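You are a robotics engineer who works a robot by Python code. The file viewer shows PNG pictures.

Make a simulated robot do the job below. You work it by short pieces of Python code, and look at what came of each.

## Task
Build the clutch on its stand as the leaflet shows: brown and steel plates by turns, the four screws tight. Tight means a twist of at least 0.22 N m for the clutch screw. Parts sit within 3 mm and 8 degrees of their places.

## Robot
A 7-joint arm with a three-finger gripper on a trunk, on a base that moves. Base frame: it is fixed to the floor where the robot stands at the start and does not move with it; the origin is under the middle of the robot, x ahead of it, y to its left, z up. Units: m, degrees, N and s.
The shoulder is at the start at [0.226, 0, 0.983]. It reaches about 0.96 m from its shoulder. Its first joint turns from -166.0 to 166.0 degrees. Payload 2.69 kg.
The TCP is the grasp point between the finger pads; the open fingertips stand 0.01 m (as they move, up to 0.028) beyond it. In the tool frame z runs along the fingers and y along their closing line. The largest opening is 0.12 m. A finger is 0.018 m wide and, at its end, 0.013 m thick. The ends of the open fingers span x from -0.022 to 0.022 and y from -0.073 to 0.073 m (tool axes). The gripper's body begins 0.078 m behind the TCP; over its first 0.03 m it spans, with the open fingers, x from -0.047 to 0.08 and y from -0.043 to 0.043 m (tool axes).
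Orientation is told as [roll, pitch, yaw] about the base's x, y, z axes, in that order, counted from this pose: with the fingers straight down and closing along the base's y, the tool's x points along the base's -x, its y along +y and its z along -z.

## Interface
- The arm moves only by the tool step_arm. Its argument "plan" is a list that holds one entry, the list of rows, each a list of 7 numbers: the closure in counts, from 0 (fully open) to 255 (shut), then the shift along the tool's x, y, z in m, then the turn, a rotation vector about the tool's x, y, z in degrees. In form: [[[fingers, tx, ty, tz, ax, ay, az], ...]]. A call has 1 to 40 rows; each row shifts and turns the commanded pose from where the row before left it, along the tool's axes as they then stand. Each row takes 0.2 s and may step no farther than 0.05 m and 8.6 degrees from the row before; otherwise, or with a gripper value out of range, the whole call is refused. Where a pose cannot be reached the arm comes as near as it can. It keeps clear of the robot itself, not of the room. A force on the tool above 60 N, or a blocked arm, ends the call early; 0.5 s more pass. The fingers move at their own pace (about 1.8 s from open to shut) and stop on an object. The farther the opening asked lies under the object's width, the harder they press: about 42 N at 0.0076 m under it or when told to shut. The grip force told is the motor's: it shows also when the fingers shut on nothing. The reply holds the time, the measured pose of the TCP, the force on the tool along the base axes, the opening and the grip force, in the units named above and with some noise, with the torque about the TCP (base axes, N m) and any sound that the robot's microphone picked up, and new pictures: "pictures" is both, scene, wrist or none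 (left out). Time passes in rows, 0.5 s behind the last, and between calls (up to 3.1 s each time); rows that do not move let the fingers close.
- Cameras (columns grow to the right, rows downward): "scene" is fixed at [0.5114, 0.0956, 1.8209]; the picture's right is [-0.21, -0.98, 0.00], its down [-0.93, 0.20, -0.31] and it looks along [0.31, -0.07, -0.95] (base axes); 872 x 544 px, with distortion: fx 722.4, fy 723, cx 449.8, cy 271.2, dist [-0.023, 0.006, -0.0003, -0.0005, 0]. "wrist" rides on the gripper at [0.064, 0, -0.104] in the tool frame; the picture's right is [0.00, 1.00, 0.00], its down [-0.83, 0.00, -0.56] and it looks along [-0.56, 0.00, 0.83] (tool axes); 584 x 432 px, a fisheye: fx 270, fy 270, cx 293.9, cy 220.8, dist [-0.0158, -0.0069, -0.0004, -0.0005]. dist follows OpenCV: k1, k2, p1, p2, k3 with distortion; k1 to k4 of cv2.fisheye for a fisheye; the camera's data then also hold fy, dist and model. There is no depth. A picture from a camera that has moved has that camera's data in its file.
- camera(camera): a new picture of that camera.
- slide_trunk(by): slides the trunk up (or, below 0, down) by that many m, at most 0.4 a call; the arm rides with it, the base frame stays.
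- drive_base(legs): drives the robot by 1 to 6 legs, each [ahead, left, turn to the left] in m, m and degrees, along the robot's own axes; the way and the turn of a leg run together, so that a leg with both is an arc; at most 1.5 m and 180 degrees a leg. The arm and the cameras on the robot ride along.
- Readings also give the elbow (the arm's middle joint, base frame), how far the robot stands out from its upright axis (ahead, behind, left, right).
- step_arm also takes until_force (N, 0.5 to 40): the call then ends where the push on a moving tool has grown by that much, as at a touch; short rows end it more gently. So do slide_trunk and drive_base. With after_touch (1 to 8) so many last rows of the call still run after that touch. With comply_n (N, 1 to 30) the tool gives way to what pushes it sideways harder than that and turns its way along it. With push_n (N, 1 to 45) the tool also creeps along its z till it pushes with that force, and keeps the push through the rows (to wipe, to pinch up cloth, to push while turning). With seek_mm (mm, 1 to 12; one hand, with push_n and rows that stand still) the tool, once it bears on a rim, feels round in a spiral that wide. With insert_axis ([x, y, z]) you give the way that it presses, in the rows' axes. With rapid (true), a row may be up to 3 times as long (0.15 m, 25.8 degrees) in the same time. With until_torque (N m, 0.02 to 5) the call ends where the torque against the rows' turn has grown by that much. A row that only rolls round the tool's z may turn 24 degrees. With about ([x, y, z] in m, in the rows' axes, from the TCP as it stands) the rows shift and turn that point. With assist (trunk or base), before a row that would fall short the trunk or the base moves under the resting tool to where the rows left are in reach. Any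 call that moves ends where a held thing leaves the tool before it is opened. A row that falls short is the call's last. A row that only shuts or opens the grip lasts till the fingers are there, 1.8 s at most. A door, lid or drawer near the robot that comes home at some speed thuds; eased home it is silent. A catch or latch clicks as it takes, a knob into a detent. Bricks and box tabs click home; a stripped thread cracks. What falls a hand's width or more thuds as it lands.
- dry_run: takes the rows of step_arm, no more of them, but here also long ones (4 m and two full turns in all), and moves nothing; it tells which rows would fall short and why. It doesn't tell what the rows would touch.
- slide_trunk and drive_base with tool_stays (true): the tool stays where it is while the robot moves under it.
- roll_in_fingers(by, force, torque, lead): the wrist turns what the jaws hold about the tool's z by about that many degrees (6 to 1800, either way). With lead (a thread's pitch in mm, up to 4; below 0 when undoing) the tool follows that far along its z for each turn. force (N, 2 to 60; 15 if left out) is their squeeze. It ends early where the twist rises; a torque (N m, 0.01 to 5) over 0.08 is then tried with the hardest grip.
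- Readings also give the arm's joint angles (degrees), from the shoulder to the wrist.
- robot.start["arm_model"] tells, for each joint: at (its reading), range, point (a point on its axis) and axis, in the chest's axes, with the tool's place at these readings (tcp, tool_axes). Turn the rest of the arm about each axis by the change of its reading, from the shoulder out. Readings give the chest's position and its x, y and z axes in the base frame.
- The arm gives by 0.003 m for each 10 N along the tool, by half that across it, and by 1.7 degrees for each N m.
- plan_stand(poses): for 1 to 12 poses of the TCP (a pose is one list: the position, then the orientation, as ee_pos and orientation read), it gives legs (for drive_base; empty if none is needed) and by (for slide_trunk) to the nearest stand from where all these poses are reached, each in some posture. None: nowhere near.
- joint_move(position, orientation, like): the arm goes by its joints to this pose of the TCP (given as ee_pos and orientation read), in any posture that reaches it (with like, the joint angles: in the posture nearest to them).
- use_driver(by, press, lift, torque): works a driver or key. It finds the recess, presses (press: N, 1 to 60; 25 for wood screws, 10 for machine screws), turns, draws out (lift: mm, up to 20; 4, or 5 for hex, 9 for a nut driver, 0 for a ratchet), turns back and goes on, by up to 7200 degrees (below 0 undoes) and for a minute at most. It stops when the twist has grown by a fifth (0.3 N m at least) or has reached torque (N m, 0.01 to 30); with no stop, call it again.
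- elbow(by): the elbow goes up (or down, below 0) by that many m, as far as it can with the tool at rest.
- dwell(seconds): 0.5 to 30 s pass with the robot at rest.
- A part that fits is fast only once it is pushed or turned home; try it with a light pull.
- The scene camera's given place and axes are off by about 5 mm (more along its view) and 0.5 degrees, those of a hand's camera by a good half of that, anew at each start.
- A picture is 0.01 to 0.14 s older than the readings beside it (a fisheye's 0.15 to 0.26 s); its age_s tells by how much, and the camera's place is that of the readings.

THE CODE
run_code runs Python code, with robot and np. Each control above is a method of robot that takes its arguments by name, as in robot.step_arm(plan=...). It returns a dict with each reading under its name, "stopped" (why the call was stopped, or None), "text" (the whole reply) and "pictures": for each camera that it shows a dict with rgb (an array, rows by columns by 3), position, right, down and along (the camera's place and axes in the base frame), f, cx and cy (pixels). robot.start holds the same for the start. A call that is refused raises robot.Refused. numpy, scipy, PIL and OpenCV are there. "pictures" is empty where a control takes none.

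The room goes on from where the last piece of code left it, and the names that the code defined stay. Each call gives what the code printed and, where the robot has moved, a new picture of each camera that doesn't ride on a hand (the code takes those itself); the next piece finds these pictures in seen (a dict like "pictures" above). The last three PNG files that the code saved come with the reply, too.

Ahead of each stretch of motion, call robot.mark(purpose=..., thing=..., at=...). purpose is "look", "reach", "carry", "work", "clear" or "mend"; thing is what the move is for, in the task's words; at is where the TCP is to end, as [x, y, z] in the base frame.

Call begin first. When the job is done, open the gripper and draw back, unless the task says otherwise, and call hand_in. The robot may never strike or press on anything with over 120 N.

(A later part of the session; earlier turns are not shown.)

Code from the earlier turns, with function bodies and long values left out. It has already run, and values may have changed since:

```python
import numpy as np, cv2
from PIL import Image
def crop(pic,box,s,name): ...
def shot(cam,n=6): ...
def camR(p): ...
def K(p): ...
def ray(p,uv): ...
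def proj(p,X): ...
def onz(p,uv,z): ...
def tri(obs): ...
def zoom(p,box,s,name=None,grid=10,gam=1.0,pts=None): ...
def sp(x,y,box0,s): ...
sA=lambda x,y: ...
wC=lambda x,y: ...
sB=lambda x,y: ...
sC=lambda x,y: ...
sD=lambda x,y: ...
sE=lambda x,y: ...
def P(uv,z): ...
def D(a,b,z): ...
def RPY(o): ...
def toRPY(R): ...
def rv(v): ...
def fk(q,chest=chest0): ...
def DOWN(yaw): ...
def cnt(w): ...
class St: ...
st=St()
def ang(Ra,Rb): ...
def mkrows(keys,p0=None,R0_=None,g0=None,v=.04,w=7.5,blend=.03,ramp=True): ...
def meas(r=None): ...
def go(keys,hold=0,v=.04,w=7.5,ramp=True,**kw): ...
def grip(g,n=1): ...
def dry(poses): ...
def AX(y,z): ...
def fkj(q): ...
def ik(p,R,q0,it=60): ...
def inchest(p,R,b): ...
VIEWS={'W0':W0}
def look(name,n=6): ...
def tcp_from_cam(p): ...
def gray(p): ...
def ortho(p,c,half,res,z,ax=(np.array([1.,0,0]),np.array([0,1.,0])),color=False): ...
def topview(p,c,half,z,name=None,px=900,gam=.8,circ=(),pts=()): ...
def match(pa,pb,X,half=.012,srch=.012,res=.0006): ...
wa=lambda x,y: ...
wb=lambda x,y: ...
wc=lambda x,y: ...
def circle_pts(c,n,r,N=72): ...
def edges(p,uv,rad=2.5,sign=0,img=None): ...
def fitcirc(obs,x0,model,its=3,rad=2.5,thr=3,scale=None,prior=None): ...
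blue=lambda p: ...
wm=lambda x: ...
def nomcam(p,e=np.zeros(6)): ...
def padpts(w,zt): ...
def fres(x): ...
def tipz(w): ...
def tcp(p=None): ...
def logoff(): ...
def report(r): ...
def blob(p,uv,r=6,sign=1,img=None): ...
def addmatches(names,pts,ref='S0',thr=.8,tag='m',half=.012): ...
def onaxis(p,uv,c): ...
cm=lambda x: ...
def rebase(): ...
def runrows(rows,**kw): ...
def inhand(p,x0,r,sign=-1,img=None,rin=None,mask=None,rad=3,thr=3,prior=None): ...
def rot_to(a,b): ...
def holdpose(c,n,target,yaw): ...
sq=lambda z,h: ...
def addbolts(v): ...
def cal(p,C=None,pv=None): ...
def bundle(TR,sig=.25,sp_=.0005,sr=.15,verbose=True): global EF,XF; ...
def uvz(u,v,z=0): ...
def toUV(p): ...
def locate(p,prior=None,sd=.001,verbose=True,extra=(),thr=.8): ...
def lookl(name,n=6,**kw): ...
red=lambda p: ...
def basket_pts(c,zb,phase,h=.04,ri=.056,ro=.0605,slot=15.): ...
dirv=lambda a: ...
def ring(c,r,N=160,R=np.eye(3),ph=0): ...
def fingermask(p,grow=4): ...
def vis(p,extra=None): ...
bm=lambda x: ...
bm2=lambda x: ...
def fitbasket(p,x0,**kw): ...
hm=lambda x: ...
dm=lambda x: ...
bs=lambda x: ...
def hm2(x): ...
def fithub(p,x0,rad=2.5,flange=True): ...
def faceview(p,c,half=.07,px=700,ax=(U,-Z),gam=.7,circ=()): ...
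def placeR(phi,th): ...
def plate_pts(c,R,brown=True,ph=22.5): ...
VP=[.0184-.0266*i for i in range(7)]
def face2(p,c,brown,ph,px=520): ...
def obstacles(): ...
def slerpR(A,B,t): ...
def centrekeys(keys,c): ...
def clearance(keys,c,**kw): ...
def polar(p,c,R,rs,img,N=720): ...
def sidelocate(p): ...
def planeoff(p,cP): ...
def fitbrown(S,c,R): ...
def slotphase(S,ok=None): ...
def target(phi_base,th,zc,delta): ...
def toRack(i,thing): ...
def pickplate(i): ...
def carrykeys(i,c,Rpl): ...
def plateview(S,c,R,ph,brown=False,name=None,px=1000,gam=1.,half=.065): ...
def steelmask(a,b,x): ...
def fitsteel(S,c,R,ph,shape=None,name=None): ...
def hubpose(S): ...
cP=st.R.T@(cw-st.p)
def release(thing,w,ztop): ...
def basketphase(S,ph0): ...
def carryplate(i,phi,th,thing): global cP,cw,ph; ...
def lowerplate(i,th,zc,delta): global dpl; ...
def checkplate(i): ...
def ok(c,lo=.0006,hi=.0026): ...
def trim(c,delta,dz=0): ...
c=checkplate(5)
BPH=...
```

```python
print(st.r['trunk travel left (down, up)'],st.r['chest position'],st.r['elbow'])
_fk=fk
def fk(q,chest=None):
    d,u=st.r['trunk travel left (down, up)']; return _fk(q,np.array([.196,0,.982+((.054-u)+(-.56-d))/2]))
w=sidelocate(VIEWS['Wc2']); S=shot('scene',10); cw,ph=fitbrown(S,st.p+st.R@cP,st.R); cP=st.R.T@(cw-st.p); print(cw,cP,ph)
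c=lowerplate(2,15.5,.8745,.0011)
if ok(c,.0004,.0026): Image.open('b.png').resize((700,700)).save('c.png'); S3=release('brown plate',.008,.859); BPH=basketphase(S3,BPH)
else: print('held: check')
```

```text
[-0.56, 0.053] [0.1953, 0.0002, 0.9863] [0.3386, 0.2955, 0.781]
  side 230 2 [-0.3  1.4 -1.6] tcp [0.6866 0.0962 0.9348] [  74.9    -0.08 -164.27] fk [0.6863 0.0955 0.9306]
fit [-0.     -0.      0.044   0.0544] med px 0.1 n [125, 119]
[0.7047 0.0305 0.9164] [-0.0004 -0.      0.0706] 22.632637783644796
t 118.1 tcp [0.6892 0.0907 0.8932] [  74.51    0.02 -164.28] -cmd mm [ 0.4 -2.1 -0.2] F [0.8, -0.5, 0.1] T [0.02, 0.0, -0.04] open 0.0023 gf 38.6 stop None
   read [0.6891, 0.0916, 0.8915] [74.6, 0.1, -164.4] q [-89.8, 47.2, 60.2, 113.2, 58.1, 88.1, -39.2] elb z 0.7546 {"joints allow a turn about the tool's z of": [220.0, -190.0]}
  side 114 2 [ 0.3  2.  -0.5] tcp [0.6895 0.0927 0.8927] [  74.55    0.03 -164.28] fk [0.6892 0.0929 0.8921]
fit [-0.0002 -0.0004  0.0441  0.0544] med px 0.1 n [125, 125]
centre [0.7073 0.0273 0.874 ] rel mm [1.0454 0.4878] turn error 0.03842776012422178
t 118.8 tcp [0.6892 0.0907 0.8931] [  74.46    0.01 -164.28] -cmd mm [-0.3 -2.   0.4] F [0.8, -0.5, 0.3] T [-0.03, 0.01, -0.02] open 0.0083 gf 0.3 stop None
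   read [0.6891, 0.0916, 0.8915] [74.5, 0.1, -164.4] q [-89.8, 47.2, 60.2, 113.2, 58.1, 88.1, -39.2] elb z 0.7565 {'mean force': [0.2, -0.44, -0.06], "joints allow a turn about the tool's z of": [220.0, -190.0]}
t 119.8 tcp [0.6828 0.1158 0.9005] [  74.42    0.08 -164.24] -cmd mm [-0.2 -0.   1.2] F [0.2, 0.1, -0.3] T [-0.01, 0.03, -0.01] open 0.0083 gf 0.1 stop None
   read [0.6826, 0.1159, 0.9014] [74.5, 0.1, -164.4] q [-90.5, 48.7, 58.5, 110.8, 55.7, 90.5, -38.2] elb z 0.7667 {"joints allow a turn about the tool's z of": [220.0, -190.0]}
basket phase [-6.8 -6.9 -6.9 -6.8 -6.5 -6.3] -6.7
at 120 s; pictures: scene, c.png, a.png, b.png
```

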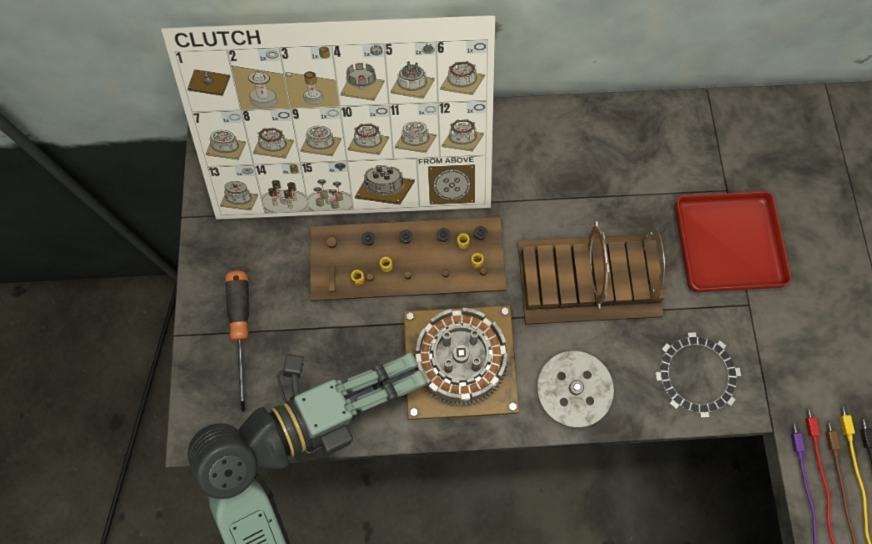

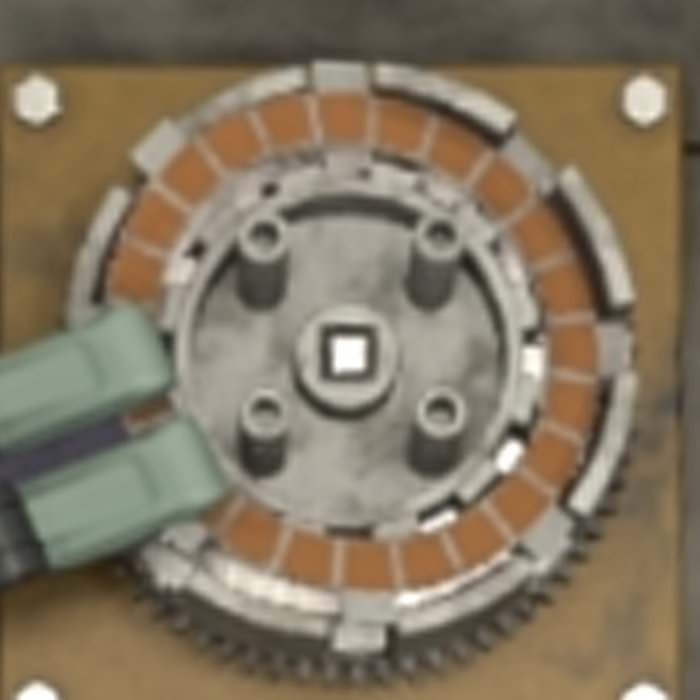

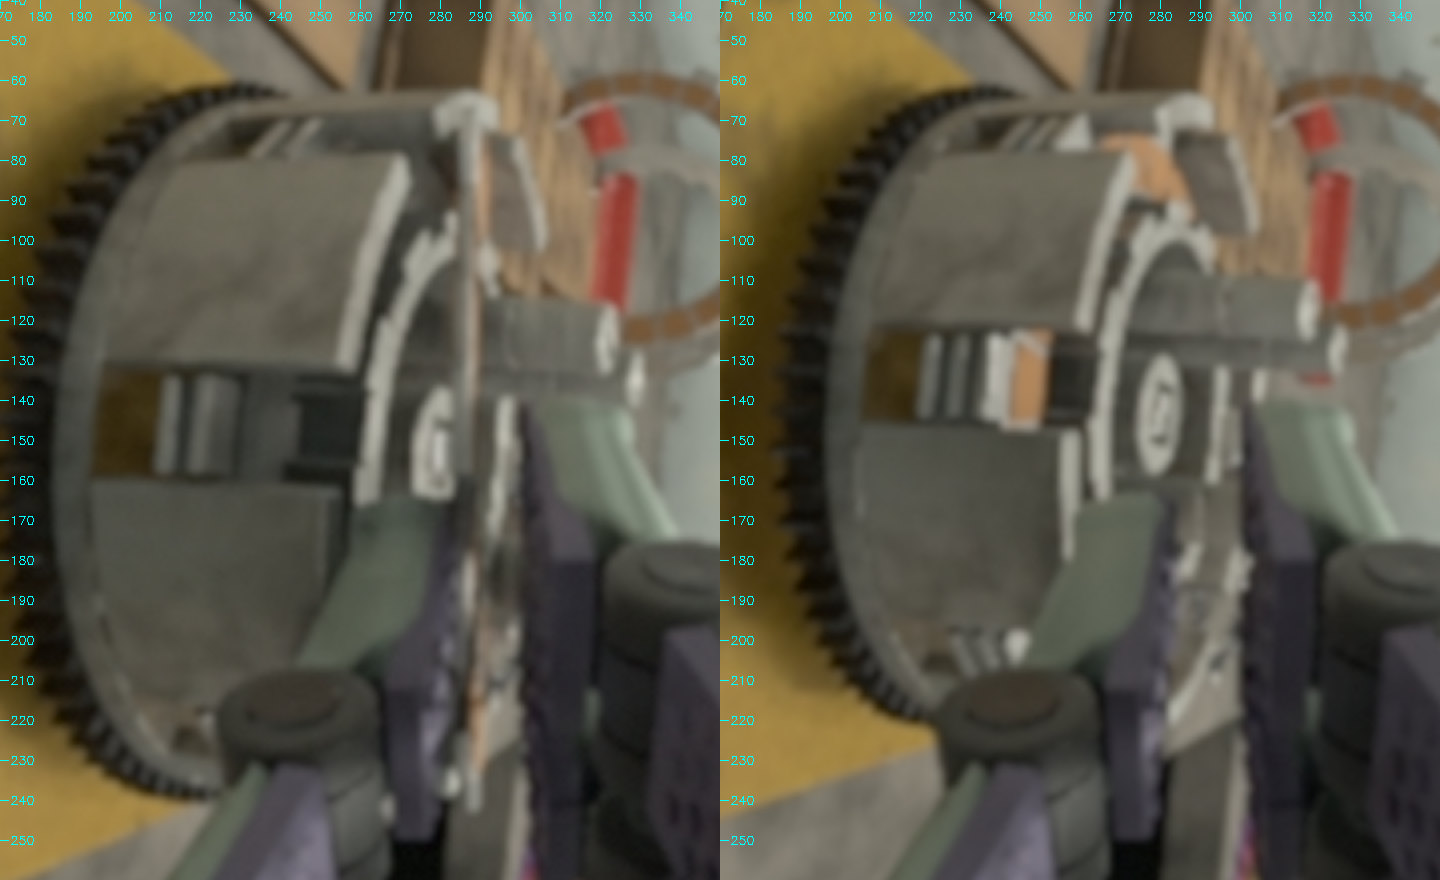

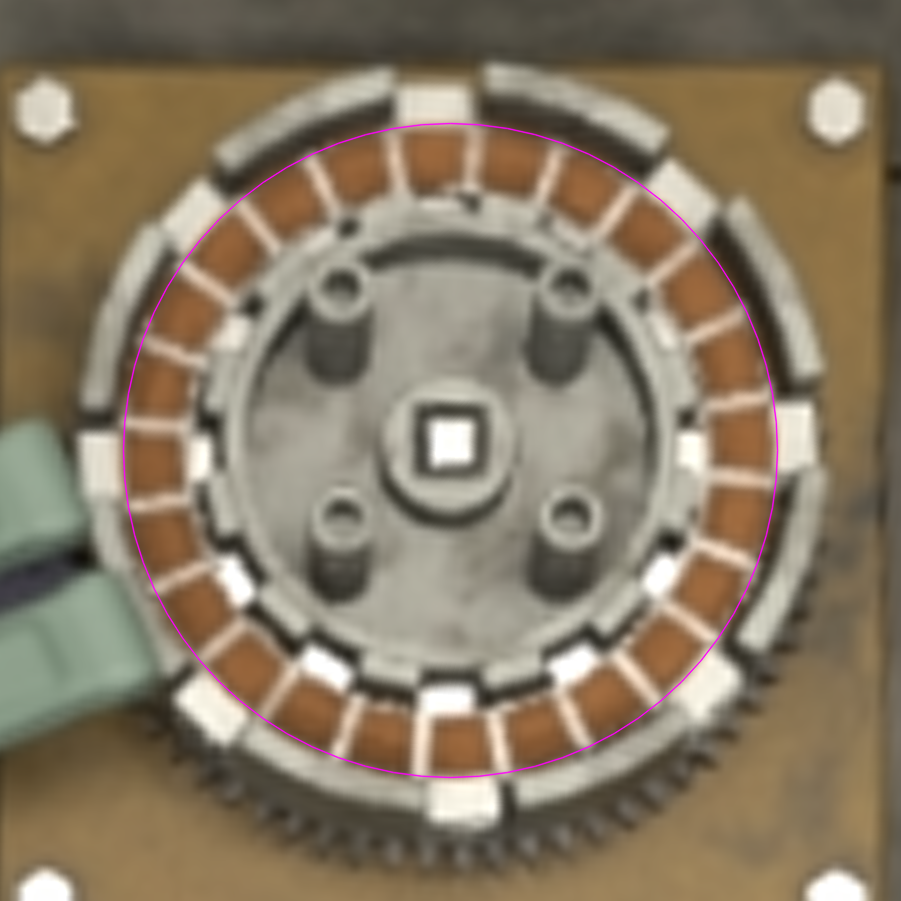

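```python
HUBPH=hubpose(S3)[2]
w=toRack(6,'steel plate'); Image.open('a.png').resize((700,700)).save('c.png')
if abs(toUV(st.p)[1]-VP[6])<.003: carryplate(6,HUBPH-135+9.8,14.7,'steel plate')
```

```text
fit [ 0.7067  0.0284 36.296 ] med px 0.1 n [21, 24, 24, 24]
t 123.3 tcp [ 0.7783 -0.2663  0.9573] [  0.06  -0.07 170.93] -cmd mm [ 0.9 -0.2  0.3] F [0.3, -0.5, 1.2] T [0.02, 0.0, -0.02] open 0.0141 gf 0.0 stop None
   read [0.7774, -0.2649, 0.9561] [0.1, -0.1, 170.8] q [-15.2, 109.2, 80.6, 82.7, 71.7, 101.2, -61.8] elb z 1.1121 {'mean force': [-0.13, -0.16, -0.2], "joints allow a turn about the tool's z of": [230.0, -110.0]}
  locate n 54 inl 47 med 0.29 shift mm [-0.7 -1.  -0.9] [-0.08  0.03 -0.03] sd [0.27 0.37 0.22]
  vis tcp [ 0.7776 -0.2674  0.9564] [  0.15  -0.08 170.91]
hand [ 0.8098 -0.1425  0.9564]
t 124.6 tcp [ 0.7773 -0.2654  0.9297] [  0.1    0.02 170.89] -cmd mm [-0.1  0.7  1.2] F [0.0, 0.2, 0.3] T [0.0, 0.03, 0.0] open 0.0128 gf 0.0 stop None
   read [0.777, -0.2644, 0.9287] [0.1, -0.1, 170.8] q [-16.1, 107.2, 82.1, 85.3, 73.2, 98.8, -62.6] elb z 1.0987 {"joints allow a turn about the tool's z of": [230.0, -110.0]}
t 125.5 tcp [ 0.7773 -0.2655  0.9294] [  0.11   0.02 170.89] -cmd mm [-0.1  0.6  0.9] F [0.7, 0.8, 0.2] T [0.02, -0.02, 0.0] open 0.0017 gf 38.4 stop None
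   read [0.777, -0.2645, 0.9285] [0.1, -0.1, 170.8] q [-16.1, 107.2, 82.1, 85.4, 73.2, 98.8, -62.6] elb z 1.0987 {'mean force': [-0.01, 0.11, 0.07], "joints allow a turn about the tool's z of": [230.0, -110.0]}
  locate n 52 inl 48 med 0.23 shift mm [ 0.5 -0.7 -0.9] [-0.13  0.01 -0.04] sd [0.24 0.32 0.22]
  vis tcp [ 0.7778 -0.2664  0.9284] [  0.24   0.03 170.85]
in hand [-0.0005  0.      0.0699]
18 rows; clearance mm (plate,hand) [(1, 65), (1, 65), (15, 71), (48, 89), (72, 102), (75, 105), (71, 107), (56, 103), (33, 103), (17, 114), (29, 132), (54, 111), (81, 93), (80, 80), (58, 60), (38, 44), (22, 34), (17, 29)]
t 129.7 tcp [0.7052 0.098  0.9375] [  74.86    0.24 -179.09] -cmd mm [-0.5  2.2  2.8] F [0.6, 0.1, -1.1] T [0.0, -0.02, 0.01] open 0.0017 gf 38.1 stop None
   read [0.7045, 0.0983, 0.9357] [74.8, 0.4, -179.1] q [-74.9, 54.8, 50.5, 99.4, 49.3, 99.5, -35.9] elb z 0.8002 {'mean force': [0.27, 0.0, -0.54], "joints allow a turn about the tool's z of": [220.0, -190.0]}
  side 219 2 [ 0.5  1.3 -1. ] tcp [0.7057 0.0993 0.9365] [  74.83    0.25 -179.09] fk [0.7049 0.0985 0.9375]
steel fit [ 0.0003 -0.0004  9.5535]
centre [0.7067 0.0322 0.9183] in hand [-0.0001  0.      0.0695] phase 9.553523264403072
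at 130 s; pictures: scene, c.png, a.png
```

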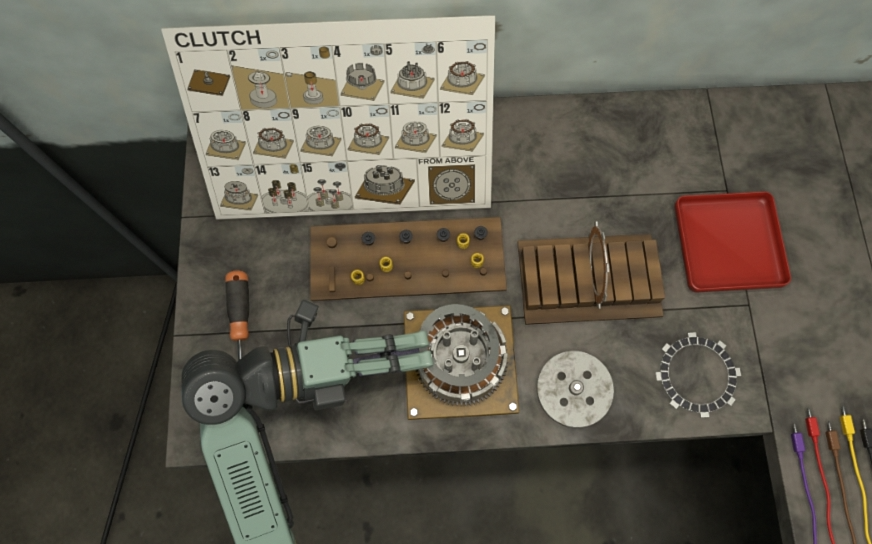

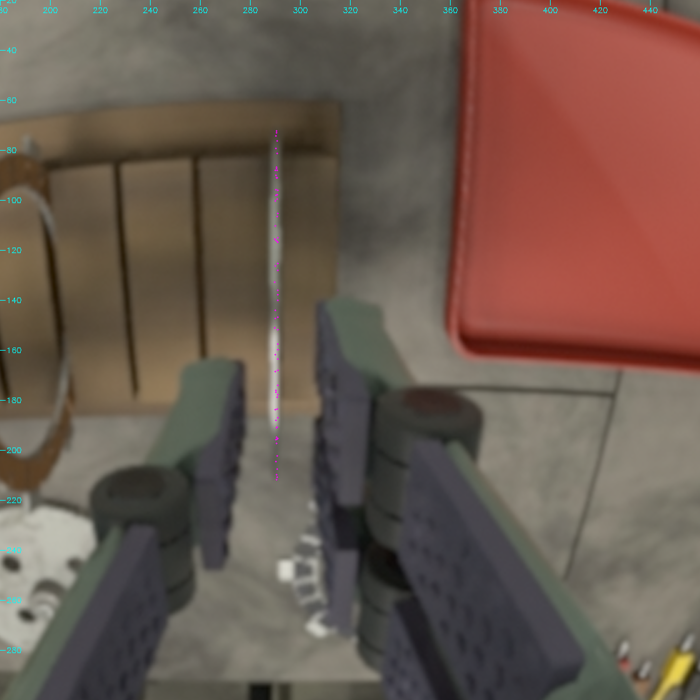

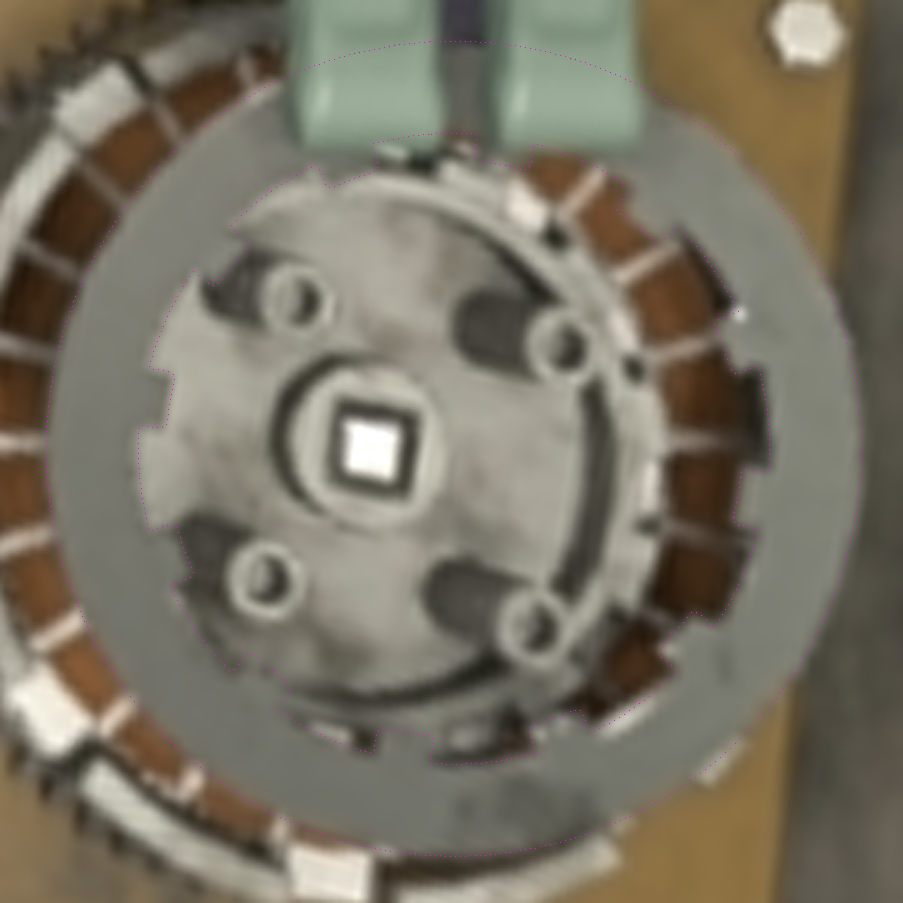

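```python
c=lowerplate(6,14.9,.8747,.0013)
if ok(c,.0007,.0026): Image.open('b.png').resize((700,700)).save('c.png'); S3=release('steel plate',.007,.8604); BPH=basketphase(S3,BPH)
else: print('held: check')
```

```text
t 132.0 tcp [0.7047 0.0898 0.8929] [  75.11   -0.46 -178.46] -cmd mm [-0.6 -4.3  0.4] F [1.0, 0.6, -0.7] T [0.0, 0.0, 0.0] open 0.0017 gf 38.2 stop None
   read [0.7053, 0.0909, 0.8916] [75.2, -0.3, -178.6] q [-76.7, 49.7, 53.6, 100.5, 53.1, 99.9, -33.3] elb z 0.7697 {"joints allow a turn about the tool's z of": [210.0, -200.0]}
  side 103 1 [ 0.2  1.8 -0.9] tcp [0.7049 0.0916 0.892 ] [  75.08   -0.47 -178.44] fk [0.7041 0.0911 0.8932]
steel fit [-0.0002 -0.0011  9.5429]
centre [0.7063 0.0254 0.8744] rel mm [ 2.7808 -0.3033] turn error 0.5979021901346186
held: check
at 132 s; pictures: scene, b.png, a.png
```

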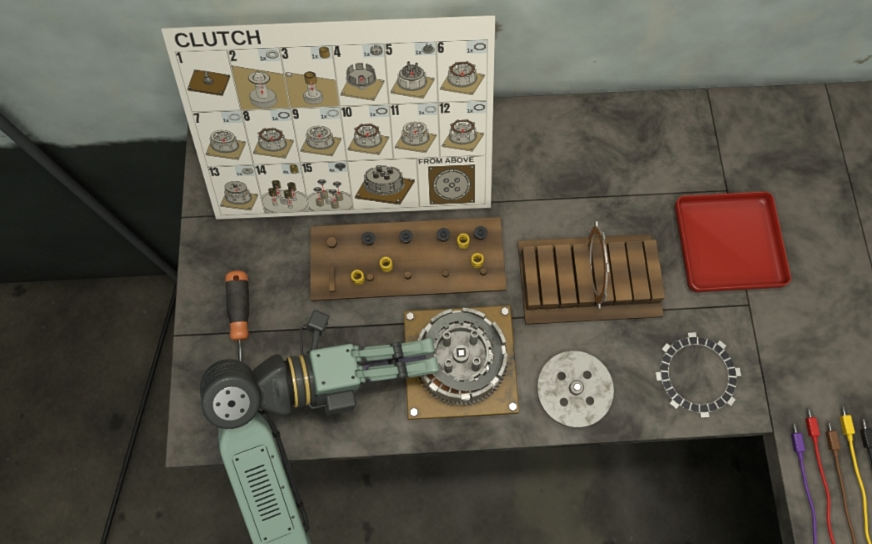

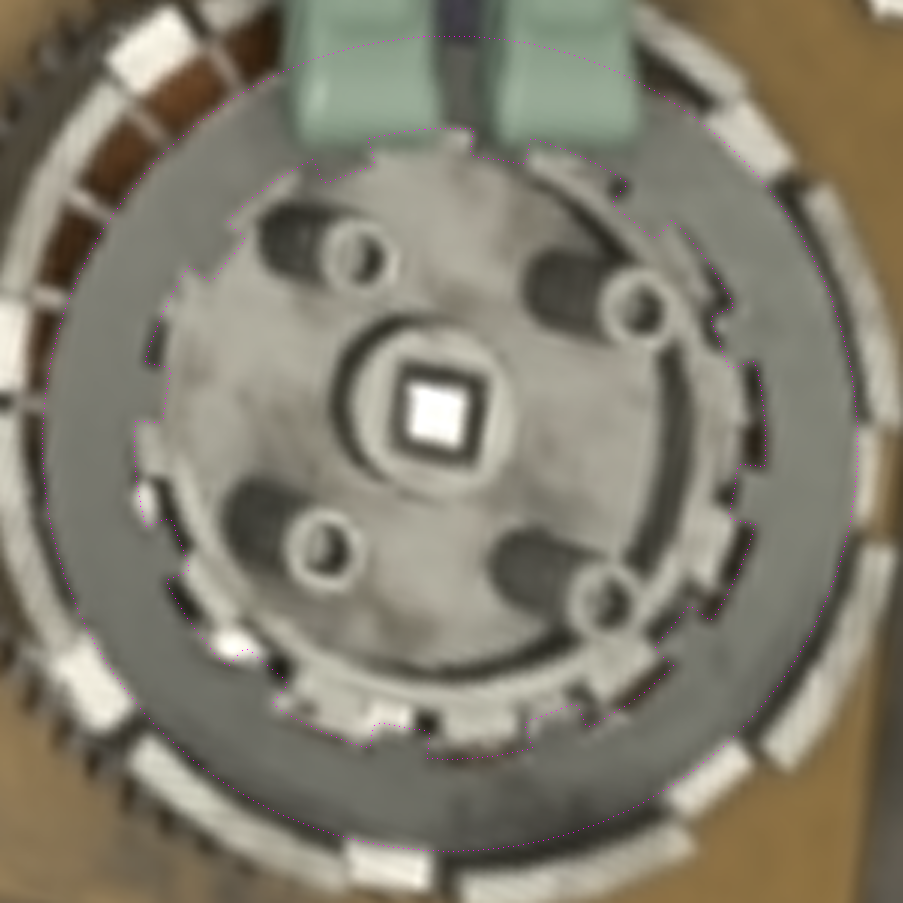

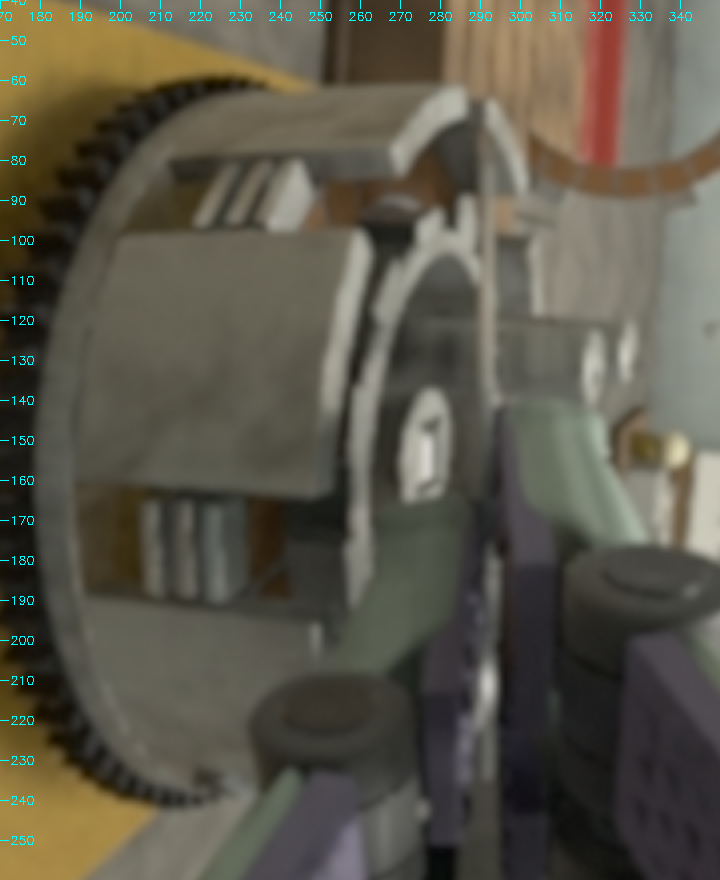

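```python
r=trim(c,.0015,0); c=checkplate(6)
if ok(c,.0005,.0026): S3=release('steel plate',.007,.8604); BPH=basketphase(S3,BPH)
else: print('held: check')
```

```text
t 132.5 tcp [0.7045 0.091  0.8926] [  75.31   -0.41 -178.59] -cmd mm [-0.7 -1.8  0.6] F [0.3, -0.1, 0.2] T [0.01, 0.01, 0.0] open 0.0017 gf 38.4 stop None
   read [0.7034, 0.0921, 0.8913] [75.2, -0.3, -178.6] q [-76.7, 49.8, 53.6, 100.3, 53.1, 100.0, -33.1] elb z 0.7704 {"joints allow a turn about the tool's z of": [210.0, -200.0]}
  side 94 1 [ 0.5  1.4 -0.8] tcp [0.705  0.0925 0.8919] [  75.3    -0.43 -178.57] fk [0.7044 0.0922 0.8929]
steel fit [ 0.0002 -0.0007  9.6801]
centre [0.7066 0.0259 0.8744] rel mm [2.27   0.0581] turn error 0.3435492622100895
t 133.4 tcp [0.7045 0.091  0.8926] [  75.27   -0.41 -178.59] -cmd mm [-0.6 -1.5  0.7] F [0.5, 0.1, -0.5] T [-0.01, -0.04, 0.03] open 0.0059 gf 0.3 stop None
   read [0.7034, 0.092, 0.8912] [75.2, -0.3, -178.6] q [-76.7, 49.8, 53.6, 100.3, 53.1, 100.0, -33.1] elb z 0.7704 {'mean force': [-0.01, 0.39, 0.2], "joints allow a turn about the tool's z of": [210.0, -200.0]}
t 134.4 tcp [0.7049 0.1145 0.8985] [  75.23   -0.42 -178.48] -cmd mm [ 0.4 -2.2  0.3] F [1.2, 0.7, -0.1] T [0.01, -0.05, -0.03] open 0.0059 gf 0.0 stop None
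   read [0.7042, 0.1158, 0.8979] [75.2, -0.2, -178.6] q [-76.9, 51.7, 52.3, 96.8, 51.5, 102.4, -31.9] elb z 0.7782 {"joints allow a turn about the tool's z of": [210.0, -200.0]}
basket phase [-7.  -6.9 -6.9 -6.8 -6.5 -6.6] -6.79
at 134 s; pictures: scene, a.png, b.png
```

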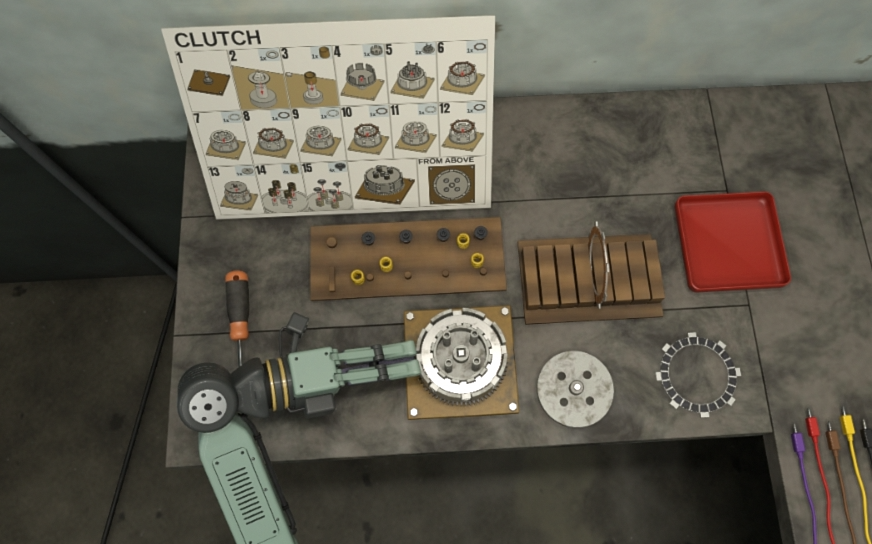

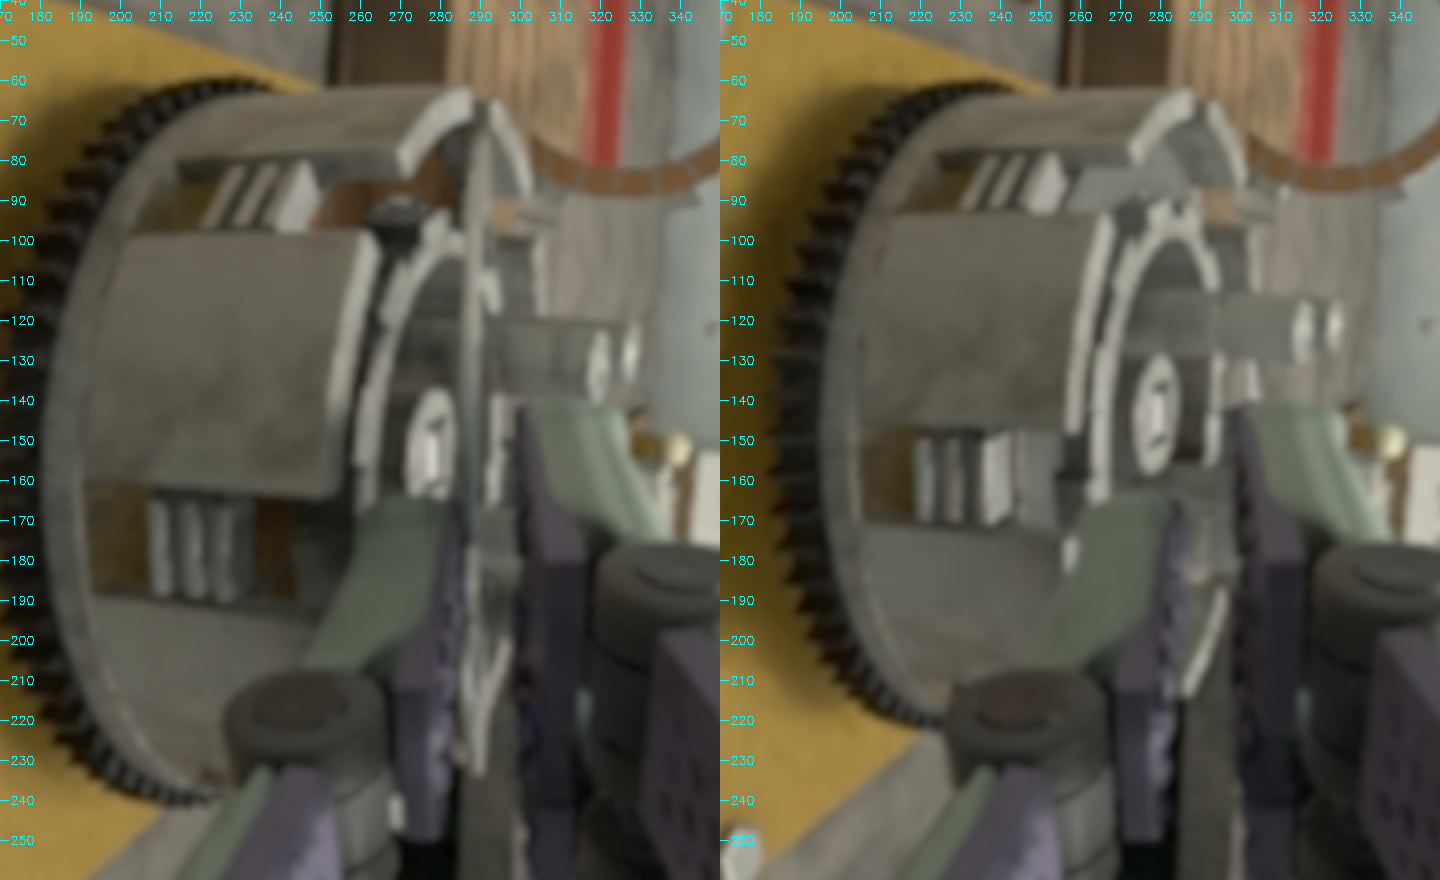

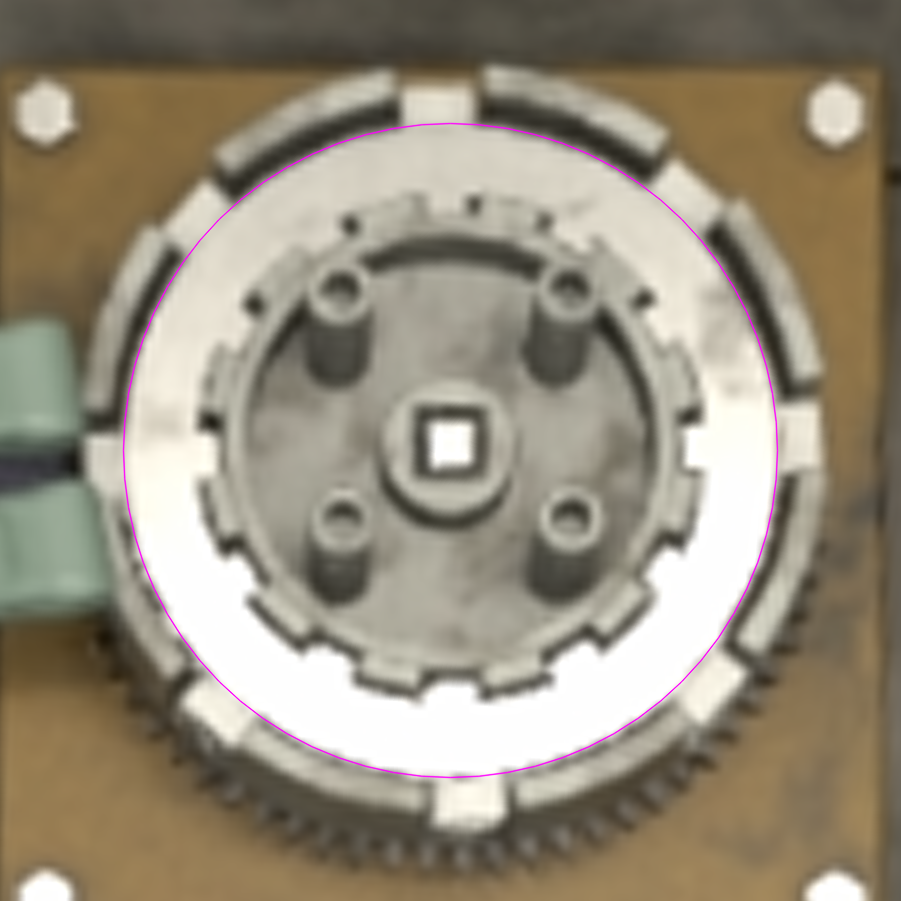

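```python
w=toRack(3,'brown plate'); Image.open('a.png').resize((700,700)).save('c.png')
if abs(toUV(st.p)[1]-VP[3])<.003: carryplate(3,BPH-67.1,13.6,'brown plate')
```

```text
t 137.7 tcp [ 0.7895 -0.1856  0.9568] [ -0.26   0.21 170.87] -cmd mm [-0.6  1.7 -0.2] F [0.3, -0.4, 0.1] T [0.01, 0.0, 0.03] open 0.0143 gf 0.1 stop None
   read [0.7872, -0.1858, 0.9573] [-0.2, 0.2, 170.5] q [-26.7, 108.7, 78.5, 89.1, 71.4, 101.2, -56.7] elb z 1.1108 {'mean force': [-0.14, -0.01, 0.02], "joints allow a turn about the tool's z of": [230.0, -120.0]}
  locate n 34 inl 21 med 0.38 shift mm [-0.2 -1.1  0.1] [ 0.   -0.   -0.01] sd [0.34 0.38 0.27]
  vis tcp [ 0.7893 -0.1867  0.9568] [ -0.26   0.21 170.86]
hand [ 0.8088 -0.0609  0.9568]
t 138.9 tcp [ 0.7889 -0.1861  0.9356] [  0.39   0.22 170.81] -cmd mm [-1.2  1.2  2.1] F [0.0, -0.7, -0.9] T [0.0, -0.01, 0.01] open 0.0137 gf 0.0 stop None
   read [0.7882, -0.1862, 0.9346] [0.4, 0.3, 170.7] q [-27.3, 106.9, 79.7, 90.9, 72.7, 99.1, -57.2] elb z 1.1017 {"joints allow a turn about the tool's z of": [230.0, -120.0]}
t 139.9 tcp [ 0.789  -0.1862  0.9353] [  0.4    0.22 170.87] -cmd mm [-1.2  1.1  1.8] F [-0.5, 0.5, 0.9] T [0.02, 0.03, 0.06] open 0.0025 gf 38.3 stop None
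   read [0.7883, -0.1862, 0.9343] [0.4, 0.3, 170.7] q [-27.3, 106.9, 79.7, 90.9, 72.7, 99.1, -57.3] elb z 1.1017 {'mean force': [0.02, 0.07, -0.05], "joints allow a turn about the tool's z of": [230.0, -120.0]}
  locate n 48 inl 30 med 0.53 shift mm [ 0.2 -1.2 -1.1] [-0.09  0.   -0.06] sd [0.28 0.32 0.29]
  vis tcp [ 0.7891 -0.1875  0.9343] [  0.49   0.24 170.81]
in hand [0.0007 0.     0.0708]
17 rows; clearance mm (plate,hand) [(2, 83), (2, 96), (15, 119), (33, 137), (41, 142), (49, 138), (58, 126), (67, 112), (73, 97), (77, 82), (69, 70), (62, 63), (54, 56), (46, 48), (35, 39), (22, 31), (17, 27)]
t 143.9 tcp [0.6875 0.0945 0.9363] [  76.03   -0.1  -163.98] -cmd mm [0.7 0.4 2.6] F [-0.3, 0.6, -0.4] T [0.05, 0.03, 0.05] open 0.0025 gf 37.9 stop None
   read [0.6876, 0.0964, 0.9364] [76.2, 0.1, -163.9] q [-88.7, 51.7, 57.6, 113.3, 53.3, 85.6, -42.1] elb z 0.7761 {'mean force': [-0.48, -0.14, 0.15], "joints allow a turn about the tool's z of": [220.0, -190.0]}
  side 220 2 [ 0.4  2.5 -1.3] tcp [0.6878 0.097  0.9348] [  75.99   -0.08 -163.99] fk [0.6871 0.0954 0.9345]
fit [-0.0016  0.0005  0.0439  0.0544] med px 0.1 n [125, 120]
centre [0.706  0.0303 0.9176] in hand [-0.0009  0.      0.0713] phase 22.858485592341516
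at 144 s; pictures: scene, c.png, a.png
```

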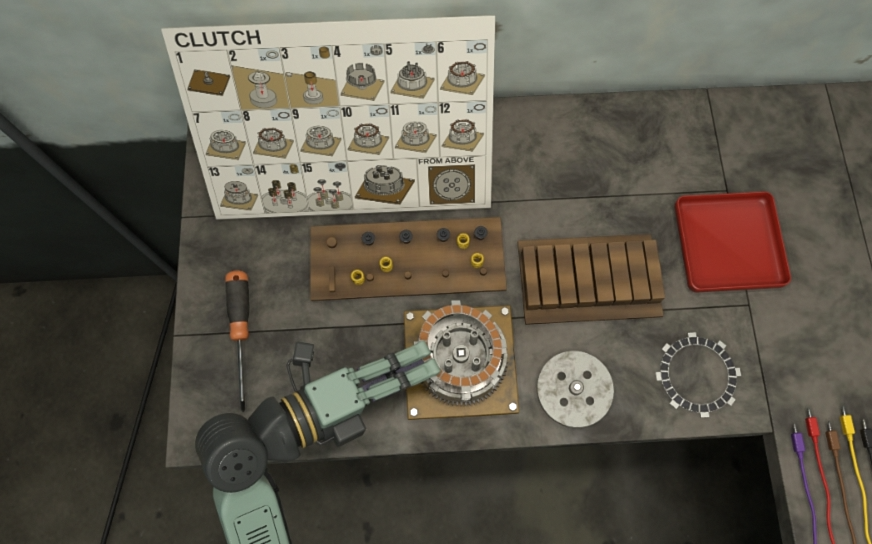

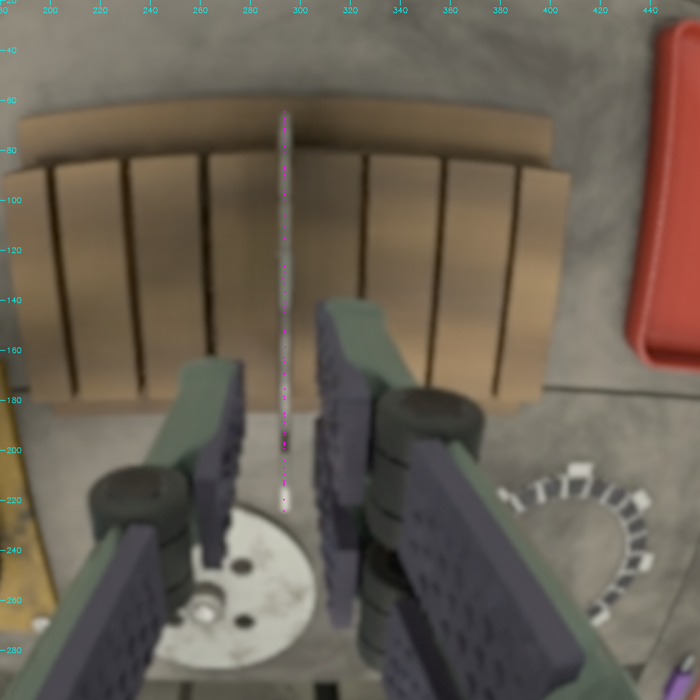

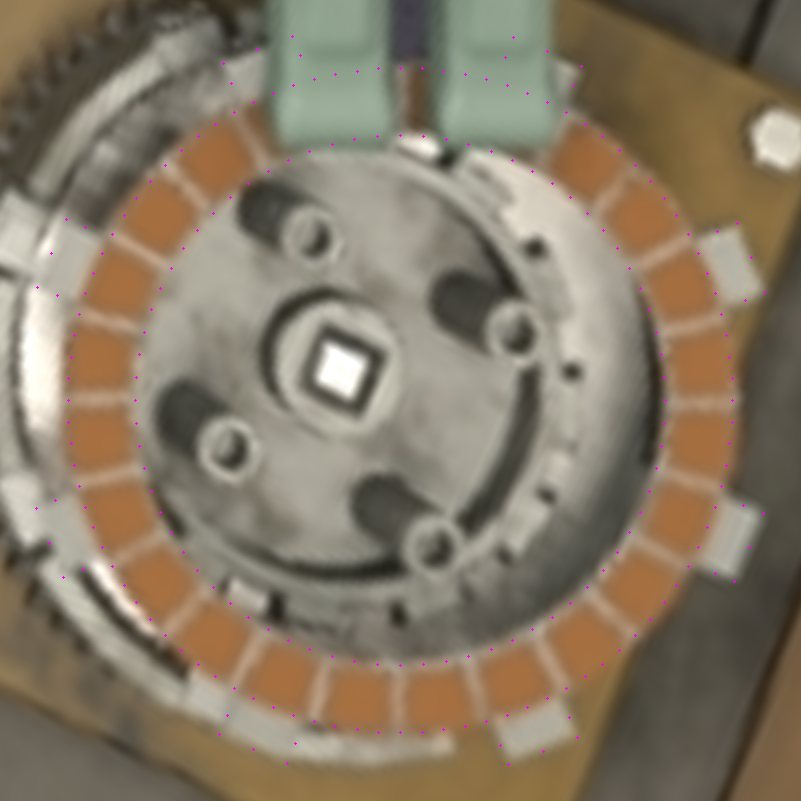

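```python
c=lowerplate(3,13.8,.8761,.0008)
if ok(c,.0002,.0026): Image.open('b.png').resize((700,700)).save('c.png'); S3=release('brown plate',.008,.8634); BPH=basketphase(S3,BPH)
else: print('held: check')
```

```text
t 146.0 tcp [0.6886 0.0929 0.8934] [  76.2    -0.09 -163.87] -cmd mm [ 0.2 -1.3  0.3] F [-0.7, -0.9, -0.8] T [0.0, 0.01, 0.01] open 0.0025 gf 38.8 stop None
   read [0.6882, 0.0934, 0.894] [76.3, 0.0, -163.9] q [-91.0, 46.9, 61.3, 113.1, 56.8, 87.1, -38.4] elb z 0.7562 {"joints allow a turn about the tool's z of": [220.0, -190.0]}
  side 94 2 [-0.6  0.7  0.8] tcp [0.6881 0.0935 0.8943] [  76.25   -0.12 -163.86] fk [0.6878 0.0943 0.8924]
fit [ 0.0003 -0.0015  0.0439  0.0543] med px 0.1 n [125, 125]
centre [0.7063 0.0282 0.8777] rel mm [-0.095  -0.2007] turn error -0.0728004522394059
held: check
at 146 s; pictures: scene, b.png, a.png
```

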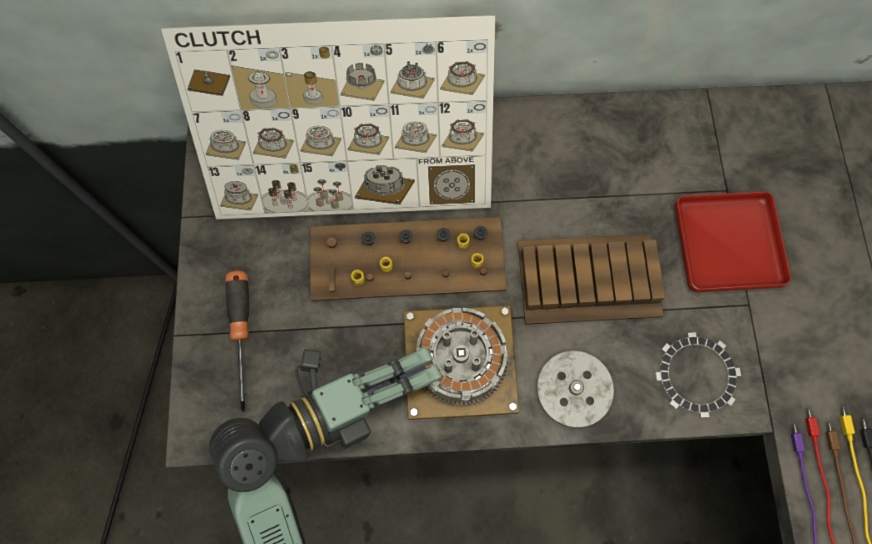

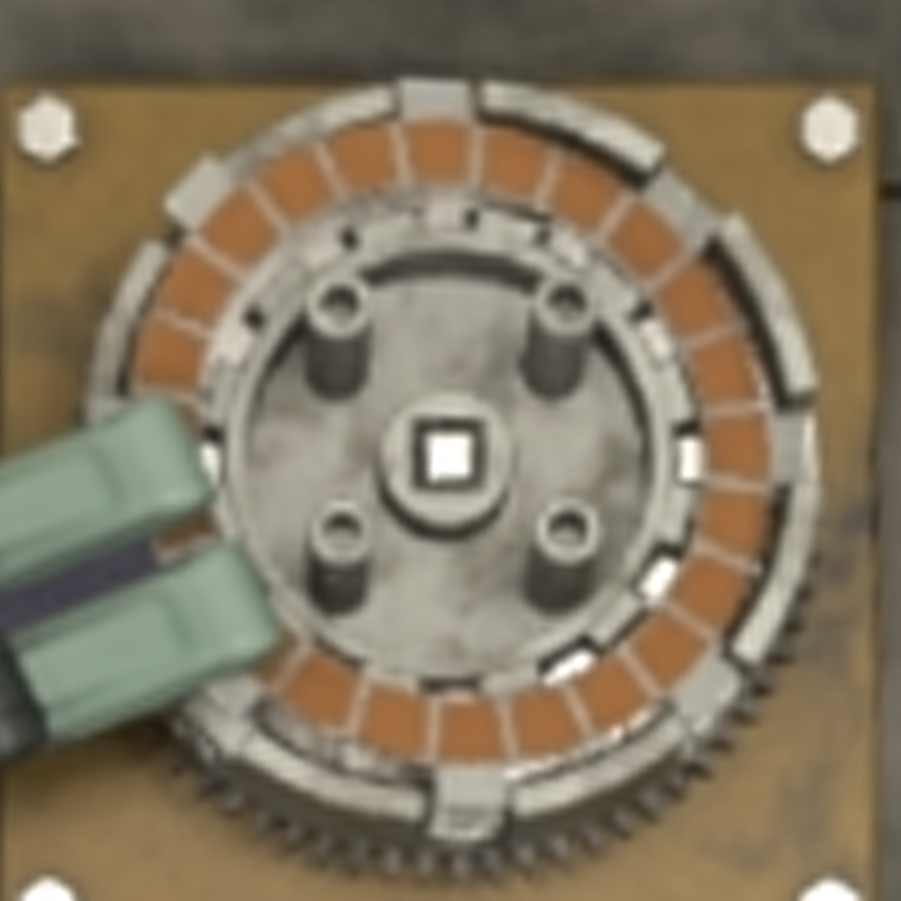

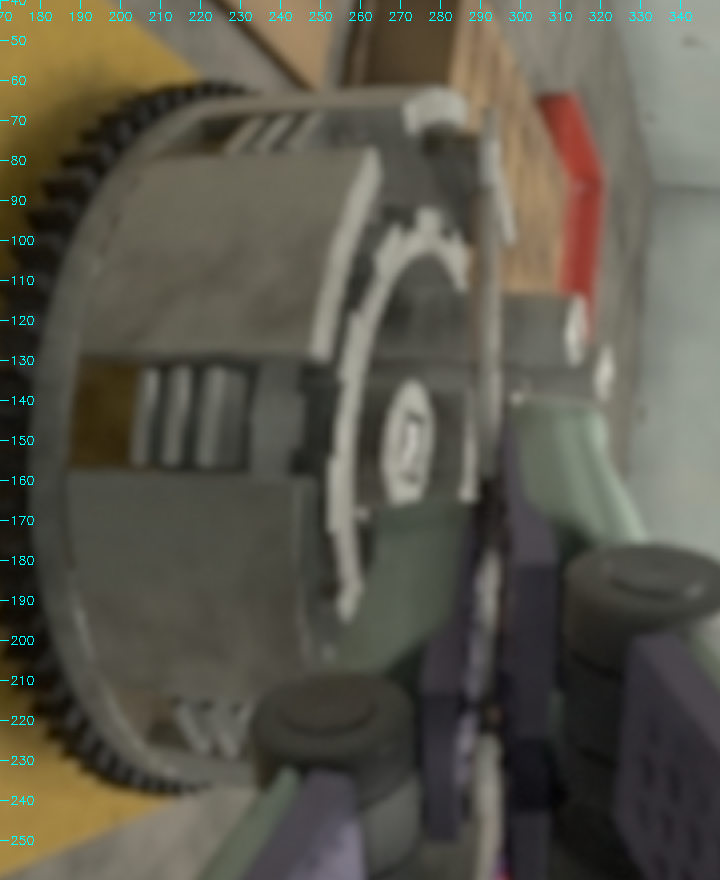

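```python
r=trim(c,.0011,-.0016)
S3=release('brown plate',.008,.8634); BPH=basketphase(S3,BPH)
```

```text
t 146.6 tcp [0.6865 0.0917 0.8921] [  76.31   -0.2  -163.85] -cmd mm [-2.1 -0.7 -0.7] F [-0.2, -0.3, -0.2] T [-0.05, 0.0, 0.0] open 0.0025 gf 38.3 stop None
   read [0.6871, 0.094, 0.8926] [76.3, 0.0, -163.9] q [-91.1, 46.6, 61.5, 113.3, 57.0, 87.0, -38.4] elb z 0.7528 {"joints allow a turn about the tool's z of": [220.0, -190.0]}
t 147.3 tcp [0.6865 0.0916 0.892 ] [  76.31   -0.2  -163.86] -cmd mm [-2.1 -0.8 -0.7] F [-0.6, 0.3, -0.3] T [0.01, 0.01, -0.01] open 0.0079 gf 0.0 stop None
   read [0.6871, 0.094, 0.8924] [76.3, 0.0, -163.9] q [-91.1, 46.6, 61.6, 113.3, 57.0, 87.0, -38.3] elb z 0.7534 {'mean force': [-0.06, 0.26, 0.31], "joints allow a turn about the tool's z of": [220.0, -190.0]}
t 148.4 tcp [0.6815 0.1152 0.8982] [  76.28   -0.05 -163.89] -cmd mm [-0.3 -0.6 -0.5] F [-0.1, -0.9, -0.2] T [-0.01, 0.02, 0.0] open 0.0079 gf 0.0 stop None
   read [0.6801, 0.1154, 0.8961] [76.3, 0.0, -163.9] q [-92.0, 47.9, 60.0, 111.1, 54.8, 89.4, -37.3] elb z 0.7589 {"joints allow a turn about the tool's z of": [220.0, -190.0]}
basket phase [-7.2 -6.9 -7.1 -6.7 -6.6 -6.4] -6.84
at 148 s; pictures: scene, a.png, b.png
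```

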